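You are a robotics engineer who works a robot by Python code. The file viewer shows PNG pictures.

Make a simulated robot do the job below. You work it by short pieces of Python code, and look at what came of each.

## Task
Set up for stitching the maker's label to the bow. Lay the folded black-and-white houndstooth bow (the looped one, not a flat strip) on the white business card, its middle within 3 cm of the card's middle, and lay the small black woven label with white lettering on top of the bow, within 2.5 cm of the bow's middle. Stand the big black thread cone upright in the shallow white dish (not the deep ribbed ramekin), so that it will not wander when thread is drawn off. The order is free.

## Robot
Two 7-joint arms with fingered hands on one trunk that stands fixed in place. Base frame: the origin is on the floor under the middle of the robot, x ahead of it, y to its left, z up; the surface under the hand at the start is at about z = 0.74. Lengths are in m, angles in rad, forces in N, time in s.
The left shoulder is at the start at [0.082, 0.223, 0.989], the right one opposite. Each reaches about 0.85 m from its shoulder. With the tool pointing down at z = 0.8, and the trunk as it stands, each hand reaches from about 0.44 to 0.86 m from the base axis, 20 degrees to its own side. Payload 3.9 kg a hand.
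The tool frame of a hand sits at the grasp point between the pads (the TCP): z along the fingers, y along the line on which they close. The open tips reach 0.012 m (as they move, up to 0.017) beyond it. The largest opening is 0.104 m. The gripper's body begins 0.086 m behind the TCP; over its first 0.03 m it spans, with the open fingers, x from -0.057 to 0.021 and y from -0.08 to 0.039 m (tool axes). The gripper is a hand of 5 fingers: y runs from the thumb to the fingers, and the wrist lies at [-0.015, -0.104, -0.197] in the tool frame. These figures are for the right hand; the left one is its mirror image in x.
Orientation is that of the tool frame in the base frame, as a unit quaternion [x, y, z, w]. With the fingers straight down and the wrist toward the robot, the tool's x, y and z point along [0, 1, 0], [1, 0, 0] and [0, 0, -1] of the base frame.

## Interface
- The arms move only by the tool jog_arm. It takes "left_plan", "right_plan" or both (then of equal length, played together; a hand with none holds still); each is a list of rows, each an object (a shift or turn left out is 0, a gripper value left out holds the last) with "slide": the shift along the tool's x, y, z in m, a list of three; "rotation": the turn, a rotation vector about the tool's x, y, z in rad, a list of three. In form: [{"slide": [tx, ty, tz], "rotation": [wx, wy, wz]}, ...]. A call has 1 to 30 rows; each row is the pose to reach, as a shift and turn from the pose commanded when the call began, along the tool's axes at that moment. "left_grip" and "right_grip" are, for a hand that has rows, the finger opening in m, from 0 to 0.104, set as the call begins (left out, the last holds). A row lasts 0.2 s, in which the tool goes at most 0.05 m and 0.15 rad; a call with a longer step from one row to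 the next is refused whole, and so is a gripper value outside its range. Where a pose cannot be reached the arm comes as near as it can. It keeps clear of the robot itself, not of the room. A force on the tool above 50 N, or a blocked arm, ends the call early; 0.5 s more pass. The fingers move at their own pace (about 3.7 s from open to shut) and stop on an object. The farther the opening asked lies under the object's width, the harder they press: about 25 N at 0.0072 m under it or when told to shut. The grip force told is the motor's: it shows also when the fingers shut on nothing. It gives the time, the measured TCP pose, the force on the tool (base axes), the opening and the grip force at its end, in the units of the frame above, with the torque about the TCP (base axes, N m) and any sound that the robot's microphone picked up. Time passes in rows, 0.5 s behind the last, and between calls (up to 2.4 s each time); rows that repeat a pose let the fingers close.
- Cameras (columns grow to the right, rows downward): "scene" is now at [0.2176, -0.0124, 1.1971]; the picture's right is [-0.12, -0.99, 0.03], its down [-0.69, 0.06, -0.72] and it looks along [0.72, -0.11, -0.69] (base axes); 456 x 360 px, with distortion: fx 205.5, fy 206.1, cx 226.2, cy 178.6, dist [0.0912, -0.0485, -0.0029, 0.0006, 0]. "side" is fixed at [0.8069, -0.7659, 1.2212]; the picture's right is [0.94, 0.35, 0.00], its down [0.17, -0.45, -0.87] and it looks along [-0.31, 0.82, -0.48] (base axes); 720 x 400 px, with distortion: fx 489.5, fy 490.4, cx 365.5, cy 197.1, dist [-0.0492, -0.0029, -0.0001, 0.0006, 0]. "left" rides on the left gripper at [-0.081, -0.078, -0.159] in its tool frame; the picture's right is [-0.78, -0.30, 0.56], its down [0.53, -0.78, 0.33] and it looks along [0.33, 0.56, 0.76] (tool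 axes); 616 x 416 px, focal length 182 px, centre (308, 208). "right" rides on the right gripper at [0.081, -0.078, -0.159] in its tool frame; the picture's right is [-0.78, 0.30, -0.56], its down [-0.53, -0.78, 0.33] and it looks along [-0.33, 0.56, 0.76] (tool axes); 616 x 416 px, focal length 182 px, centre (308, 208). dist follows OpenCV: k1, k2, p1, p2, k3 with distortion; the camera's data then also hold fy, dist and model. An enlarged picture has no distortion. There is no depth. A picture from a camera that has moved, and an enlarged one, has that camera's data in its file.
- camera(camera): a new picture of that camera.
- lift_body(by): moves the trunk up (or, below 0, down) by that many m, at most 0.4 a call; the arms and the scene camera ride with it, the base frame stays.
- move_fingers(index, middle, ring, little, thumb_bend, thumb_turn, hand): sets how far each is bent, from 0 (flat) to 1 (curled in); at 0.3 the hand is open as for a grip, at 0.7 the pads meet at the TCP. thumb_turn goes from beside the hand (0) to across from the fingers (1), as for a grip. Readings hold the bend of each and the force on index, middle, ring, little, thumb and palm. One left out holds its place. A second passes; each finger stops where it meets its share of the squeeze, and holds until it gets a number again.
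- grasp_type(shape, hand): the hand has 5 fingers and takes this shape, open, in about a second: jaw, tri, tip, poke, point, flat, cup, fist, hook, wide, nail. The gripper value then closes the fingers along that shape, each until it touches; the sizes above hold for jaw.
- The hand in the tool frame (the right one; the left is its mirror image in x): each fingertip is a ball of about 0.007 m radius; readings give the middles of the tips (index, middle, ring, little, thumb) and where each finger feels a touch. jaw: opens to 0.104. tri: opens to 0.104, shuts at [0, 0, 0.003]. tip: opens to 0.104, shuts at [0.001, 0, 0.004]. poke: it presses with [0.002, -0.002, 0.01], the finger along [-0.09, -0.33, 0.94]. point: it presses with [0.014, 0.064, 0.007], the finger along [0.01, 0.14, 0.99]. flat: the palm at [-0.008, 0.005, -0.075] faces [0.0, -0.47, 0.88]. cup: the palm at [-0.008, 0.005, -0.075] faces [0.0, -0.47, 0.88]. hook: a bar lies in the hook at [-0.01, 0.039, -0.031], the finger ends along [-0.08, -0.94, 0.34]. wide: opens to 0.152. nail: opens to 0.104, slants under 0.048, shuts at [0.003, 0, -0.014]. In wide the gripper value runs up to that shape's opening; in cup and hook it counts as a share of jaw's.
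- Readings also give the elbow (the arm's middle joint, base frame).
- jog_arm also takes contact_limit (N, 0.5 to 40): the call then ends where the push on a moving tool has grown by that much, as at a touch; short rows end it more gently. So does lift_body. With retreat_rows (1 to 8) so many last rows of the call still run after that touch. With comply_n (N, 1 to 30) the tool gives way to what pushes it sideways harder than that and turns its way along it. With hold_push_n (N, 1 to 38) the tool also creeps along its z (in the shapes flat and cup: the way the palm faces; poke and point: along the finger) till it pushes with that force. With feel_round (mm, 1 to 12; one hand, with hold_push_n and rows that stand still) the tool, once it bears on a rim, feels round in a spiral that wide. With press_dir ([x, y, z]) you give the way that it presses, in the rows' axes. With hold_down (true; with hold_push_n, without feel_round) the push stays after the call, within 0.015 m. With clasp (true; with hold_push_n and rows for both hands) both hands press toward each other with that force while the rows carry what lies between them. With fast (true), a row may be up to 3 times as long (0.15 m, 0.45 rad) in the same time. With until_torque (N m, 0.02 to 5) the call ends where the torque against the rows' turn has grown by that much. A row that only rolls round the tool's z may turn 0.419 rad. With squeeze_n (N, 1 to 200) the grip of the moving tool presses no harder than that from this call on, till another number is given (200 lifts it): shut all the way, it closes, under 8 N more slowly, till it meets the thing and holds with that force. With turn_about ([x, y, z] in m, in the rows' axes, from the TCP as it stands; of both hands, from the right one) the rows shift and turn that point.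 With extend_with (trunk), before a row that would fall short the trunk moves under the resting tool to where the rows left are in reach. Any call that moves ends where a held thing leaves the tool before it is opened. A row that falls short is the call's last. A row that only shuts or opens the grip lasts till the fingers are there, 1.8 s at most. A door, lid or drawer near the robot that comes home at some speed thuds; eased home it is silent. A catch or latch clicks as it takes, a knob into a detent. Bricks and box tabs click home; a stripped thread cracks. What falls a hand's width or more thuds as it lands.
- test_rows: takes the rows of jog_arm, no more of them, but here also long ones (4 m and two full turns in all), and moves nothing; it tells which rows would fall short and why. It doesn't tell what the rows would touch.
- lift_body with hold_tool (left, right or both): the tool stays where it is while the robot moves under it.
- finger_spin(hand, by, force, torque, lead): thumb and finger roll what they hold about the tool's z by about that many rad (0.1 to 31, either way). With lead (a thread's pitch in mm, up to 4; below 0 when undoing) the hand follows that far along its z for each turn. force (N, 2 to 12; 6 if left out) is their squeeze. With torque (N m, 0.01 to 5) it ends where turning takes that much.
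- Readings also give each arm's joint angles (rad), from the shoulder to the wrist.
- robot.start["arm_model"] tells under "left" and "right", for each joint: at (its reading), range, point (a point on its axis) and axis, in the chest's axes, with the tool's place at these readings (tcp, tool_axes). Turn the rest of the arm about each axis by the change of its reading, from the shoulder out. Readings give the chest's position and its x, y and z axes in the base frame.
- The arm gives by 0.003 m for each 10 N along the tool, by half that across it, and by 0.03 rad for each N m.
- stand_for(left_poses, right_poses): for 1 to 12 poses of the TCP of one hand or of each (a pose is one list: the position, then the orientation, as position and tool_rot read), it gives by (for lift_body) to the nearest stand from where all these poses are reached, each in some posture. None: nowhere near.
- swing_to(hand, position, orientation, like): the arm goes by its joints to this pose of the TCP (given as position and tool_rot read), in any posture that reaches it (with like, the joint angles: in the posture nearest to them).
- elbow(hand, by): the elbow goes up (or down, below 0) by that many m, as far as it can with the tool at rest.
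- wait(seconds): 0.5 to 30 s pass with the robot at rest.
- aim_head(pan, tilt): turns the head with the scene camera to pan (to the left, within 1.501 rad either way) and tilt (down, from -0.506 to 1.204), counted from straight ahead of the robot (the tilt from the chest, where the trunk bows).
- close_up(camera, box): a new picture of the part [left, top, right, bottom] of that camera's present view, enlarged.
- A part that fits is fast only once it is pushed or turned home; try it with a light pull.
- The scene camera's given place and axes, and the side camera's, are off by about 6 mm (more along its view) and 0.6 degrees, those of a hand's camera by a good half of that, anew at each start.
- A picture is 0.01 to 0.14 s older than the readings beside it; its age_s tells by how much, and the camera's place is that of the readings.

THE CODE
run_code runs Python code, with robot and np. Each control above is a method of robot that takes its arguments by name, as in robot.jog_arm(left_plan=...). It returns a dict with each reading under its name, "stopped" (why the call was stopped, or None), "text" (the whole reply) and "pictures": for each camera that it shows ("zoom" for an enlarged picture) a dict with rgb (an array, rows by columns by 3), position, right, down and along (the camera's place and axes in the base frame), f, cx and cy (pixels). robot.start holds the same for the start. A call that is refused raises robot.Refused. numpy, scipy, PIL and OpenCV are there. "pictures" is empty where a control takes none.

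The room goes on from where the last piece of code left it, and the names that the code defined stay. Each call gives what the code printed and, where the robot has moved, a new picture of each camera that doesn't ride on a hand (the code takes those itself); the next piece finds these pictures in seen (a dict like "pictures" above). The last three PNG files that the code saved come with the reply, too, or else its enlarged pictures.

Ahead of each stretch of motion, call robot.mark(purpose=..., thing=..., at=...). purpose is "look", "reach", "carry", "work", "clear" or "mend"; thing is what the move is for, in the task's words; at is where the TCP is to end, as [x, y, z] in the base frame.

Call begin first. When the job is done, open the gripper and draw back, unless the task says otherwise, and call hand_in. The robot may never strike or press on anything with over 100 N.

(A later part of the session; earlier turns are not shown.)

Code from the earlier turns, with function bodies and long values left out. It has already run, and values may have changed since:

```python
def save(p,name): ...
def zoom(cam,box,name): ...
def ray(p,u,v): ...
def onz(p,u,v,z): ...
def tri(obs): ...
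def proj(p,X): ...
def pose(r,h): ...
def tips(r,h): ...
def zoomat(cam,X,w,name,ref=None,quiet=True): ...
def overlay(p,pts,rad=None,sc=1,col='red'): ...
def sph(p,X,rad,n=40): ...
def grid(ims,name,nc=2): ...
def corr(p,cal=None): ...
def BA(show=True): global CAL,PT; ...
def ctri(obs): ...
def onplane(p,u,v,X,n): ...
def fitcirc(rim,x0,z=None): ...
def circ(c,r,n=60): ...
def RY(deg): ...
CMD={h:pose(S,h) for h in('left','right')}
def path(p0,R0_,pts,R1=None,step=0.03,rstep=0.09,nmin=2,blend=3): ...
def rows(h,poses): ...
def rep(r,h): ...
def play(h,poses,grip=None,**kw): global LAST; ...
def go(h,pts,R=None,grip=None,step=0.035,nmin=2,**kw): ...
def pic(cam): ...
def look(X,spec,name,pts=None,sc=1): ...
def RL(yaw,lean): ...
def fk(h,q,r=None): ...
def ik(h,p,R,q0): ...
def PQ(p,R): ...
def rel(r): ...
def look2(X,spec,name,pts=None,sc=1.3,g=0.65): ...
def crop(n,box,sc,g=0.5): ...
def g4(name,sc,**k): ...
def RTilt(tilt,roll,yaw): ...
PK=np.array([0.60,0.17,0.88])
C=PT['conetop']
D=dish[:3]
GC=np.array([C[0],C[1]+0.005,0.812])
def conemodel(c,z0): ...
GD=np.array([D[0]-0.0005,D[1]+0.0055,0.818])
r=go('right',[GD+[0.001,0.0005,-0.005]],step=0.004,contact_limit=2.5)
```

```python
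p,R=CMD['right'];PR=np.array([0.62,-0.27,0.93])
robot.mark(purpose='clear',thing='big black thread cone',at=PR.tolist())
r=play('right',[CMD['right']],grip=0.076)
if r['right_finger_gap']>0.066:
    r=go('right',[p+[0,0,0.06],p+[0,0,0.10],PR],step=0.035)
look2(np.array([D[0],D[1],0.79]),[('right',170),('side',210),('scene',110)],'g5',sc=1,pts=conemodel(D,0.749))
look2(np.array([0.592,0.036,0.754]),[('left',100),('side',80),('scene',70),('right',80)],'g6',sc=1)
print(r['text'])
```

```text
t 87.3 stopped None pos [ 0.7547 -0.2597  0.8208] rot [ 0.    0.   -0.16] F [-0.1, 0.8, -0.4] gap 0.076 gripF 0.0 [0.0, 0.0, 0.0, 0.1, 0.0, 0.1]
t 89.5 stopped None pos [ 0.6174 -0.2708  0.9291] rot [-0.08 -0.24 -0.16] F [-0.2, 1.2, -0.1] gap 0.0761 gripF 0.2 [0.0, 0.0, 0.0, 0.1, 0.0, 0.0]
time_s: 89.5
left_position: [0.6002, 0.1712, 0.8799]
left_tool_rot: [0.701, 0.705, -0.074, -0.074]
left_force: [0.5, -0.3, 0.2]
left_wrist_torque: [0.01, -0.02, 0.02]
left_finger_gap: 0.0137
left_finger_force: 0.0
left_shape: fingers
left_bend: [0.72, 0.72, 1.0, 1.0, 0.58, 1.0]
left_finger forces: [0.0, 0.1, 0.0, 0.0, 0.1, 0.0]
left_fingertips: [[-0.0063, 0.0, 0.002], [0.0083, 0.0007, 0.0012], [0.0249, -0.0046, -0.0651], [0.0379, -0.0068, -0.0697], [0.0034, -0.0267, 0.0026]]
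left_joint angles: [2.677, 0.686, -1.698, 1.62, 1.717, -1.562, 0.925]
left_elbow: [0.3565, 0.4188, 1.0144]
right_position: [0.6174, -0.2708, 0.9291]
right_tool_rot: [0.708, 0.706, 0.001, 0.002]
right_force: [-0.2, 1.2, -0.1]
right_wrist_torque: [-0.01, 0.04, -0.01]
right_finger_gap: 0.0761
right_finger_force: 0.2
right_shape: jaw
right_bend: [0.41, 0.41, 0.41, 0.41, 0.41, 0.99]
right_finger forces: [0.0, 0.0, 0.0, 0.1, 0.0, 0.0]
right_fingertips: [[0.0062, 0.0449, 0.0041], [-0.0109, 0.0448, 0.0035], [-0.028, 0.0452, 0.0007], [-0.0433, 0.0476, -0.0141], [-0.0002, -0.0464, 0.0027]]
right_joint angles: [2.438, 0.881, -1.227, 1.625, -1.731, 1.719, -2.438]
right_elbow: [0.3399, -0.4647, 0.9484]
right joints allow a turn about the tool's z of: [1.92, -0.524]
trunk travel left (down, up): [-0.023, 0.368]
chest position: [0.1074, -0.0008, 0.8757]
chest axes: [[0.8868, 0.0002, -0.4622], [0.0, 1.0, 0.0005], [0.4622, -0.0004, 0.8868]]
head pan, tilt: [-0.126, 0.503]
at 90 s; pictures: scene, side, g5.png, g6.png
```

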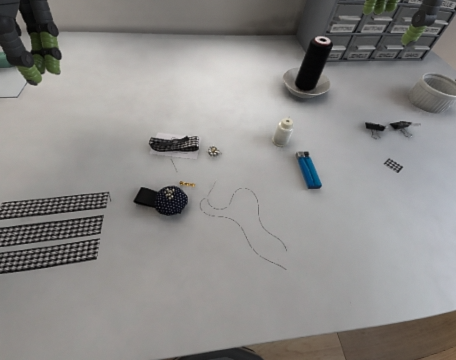

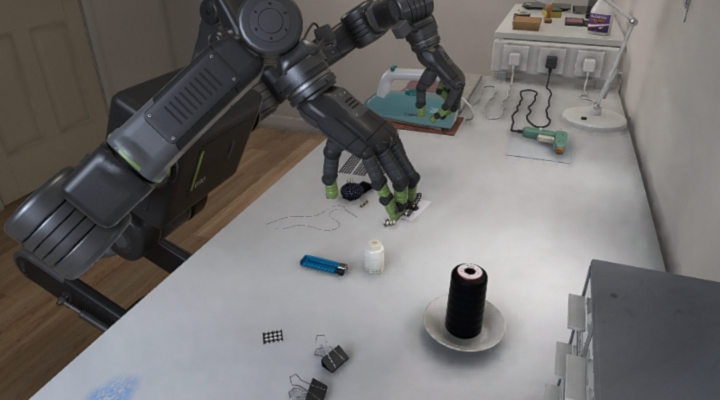

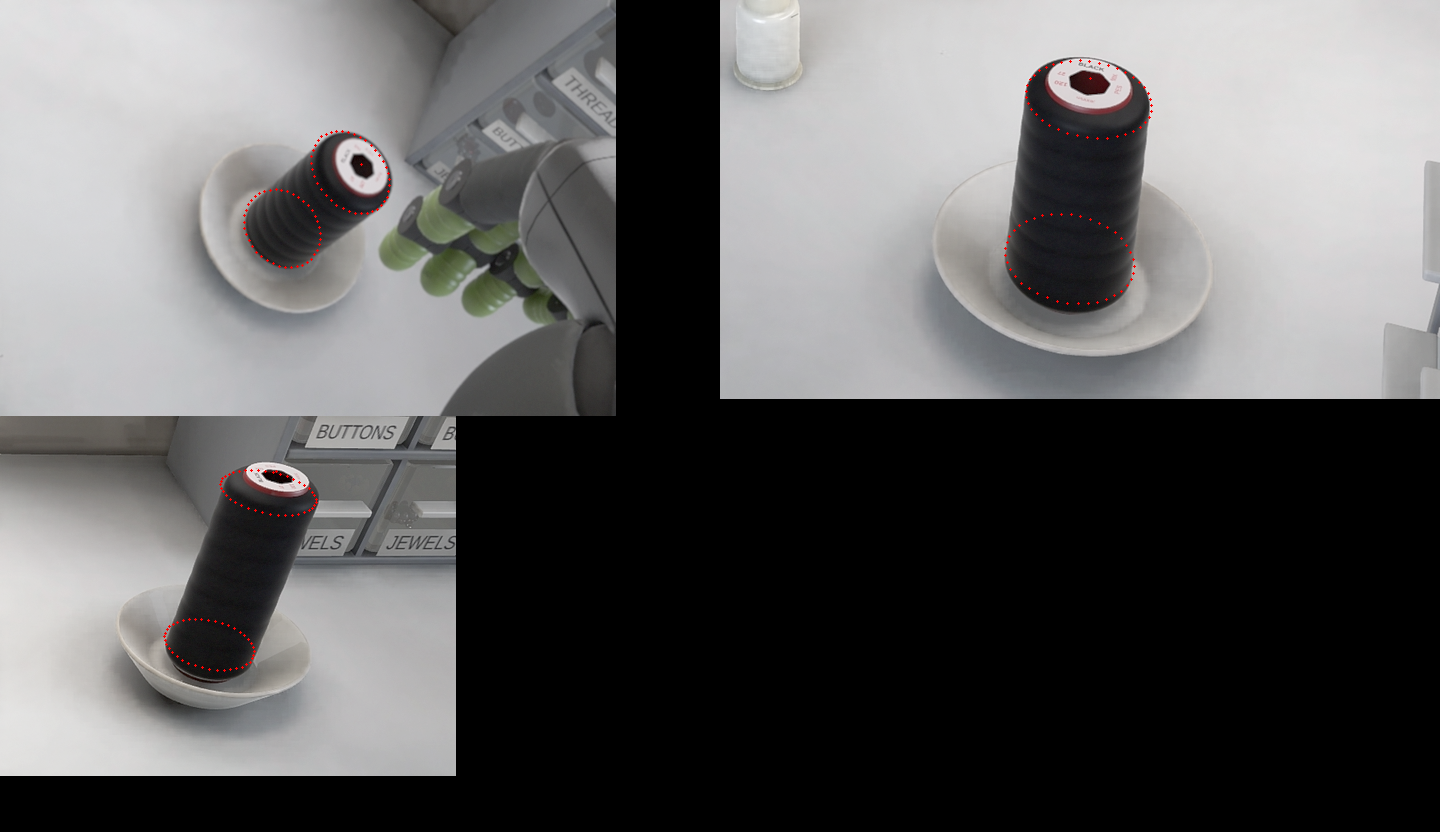

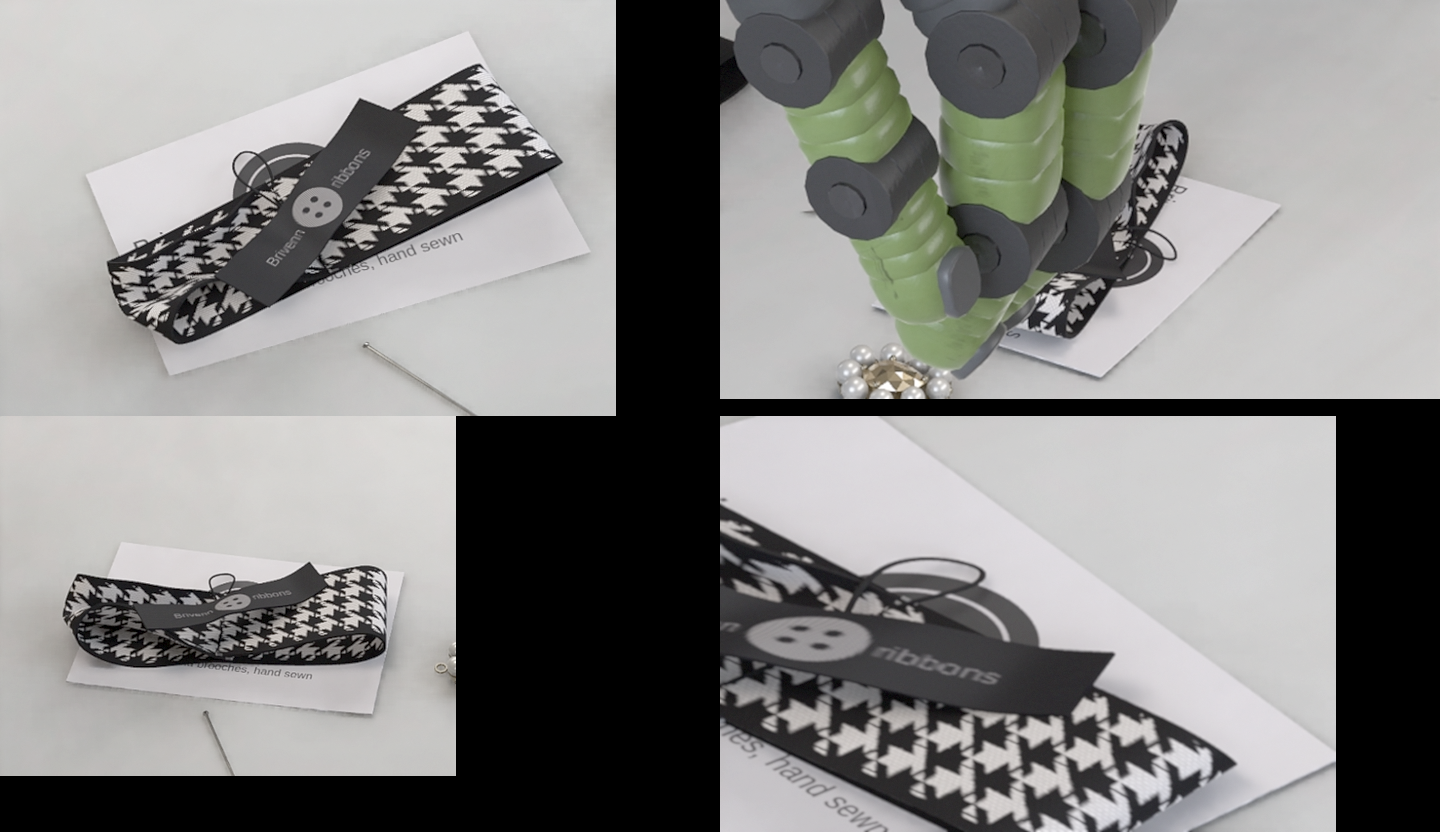

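```python
robot.mark(purpose='clear',thing='black woven label',at=PK.tolist())
r=play('left',[CMD['left']],grip=0.08)
cc=np.array([onz(corr('g6_left'),u,v,0.7407) for u,v in((169,375),(86,175),(469,31),(590,252))]);print('card',cc.mean(0),np.degrees(np.arctan2(*(cc[0]-cc[3])[[1,0]]))-90)
bb=np.array([onz(corr('g6_left'),u,v,0.750) for u,v in((108,268),(172,340),(480,65),(562,162))]);print('bow',bb.mean(0))
lab=g4('g6',1,left=(316,207),scene=(233,602),right=(810,636));print('label',lab)
print('bow-card',np.linalg.norm((bb.mean(0)-cc.mean(0))[:2]),'label-bow',np.linalg.norm((lab[0]-bb.mean(0))[:2]))
print('cone top',g4('g5',1,right=(362,166),side=(1089,83),scene=(277,477)),D)
```

```text
t 90.7 stopped None pos [0.6003 0.1712 0.8798] rot [ 0.   12.02  0.32] F [0.2, 0.3, -0.6] gap 0.0804 gripF 0.0 [0.1, 0.0, 0.0, 0.1, 0.1, 0.1]
card [0.5929 0.033  0.7407] -12.172224107928074
bow [0.5903 0.0343 0.75  ]
label (array([0.5922, 0.0344, 0.7507]), array([0.6, 0.4, 0.7]))
bow-card 0.0029556187891339155 label-bow 0.0019306536898814162
cone top (array([ 0.6871, -0.1583,  0.8731]), array([123.1, 105.3,  61. ])) [ 0.7539 -0.2646  0.764 ]
at 91 s; pictures: scene, side
```

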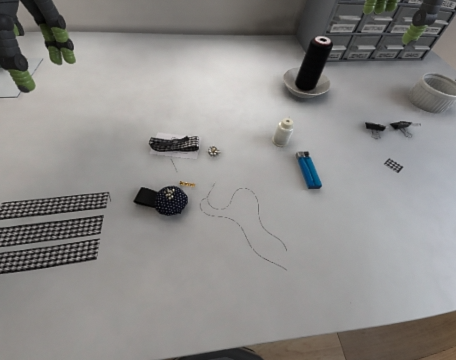

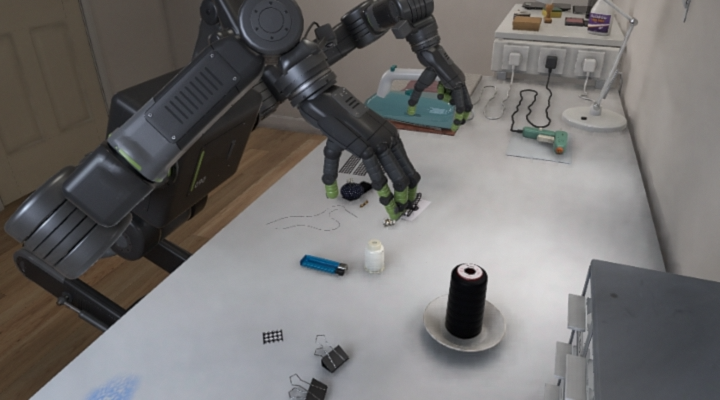

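```python
print(ctri([('g5_right',362,166),('g5_side',369,83),('g5_scene',277,61)]),D)
```

```text
(array([ 0.7536, -0.2656,  0.8455]), array([0.0006, 0.0003, 0.0006])) [ 0.7539 -0.2646  0.764 ]
at 91 s; pictures: none, as the robot has not moved
```

Request:
hand_in()

```text
Handed in.
```

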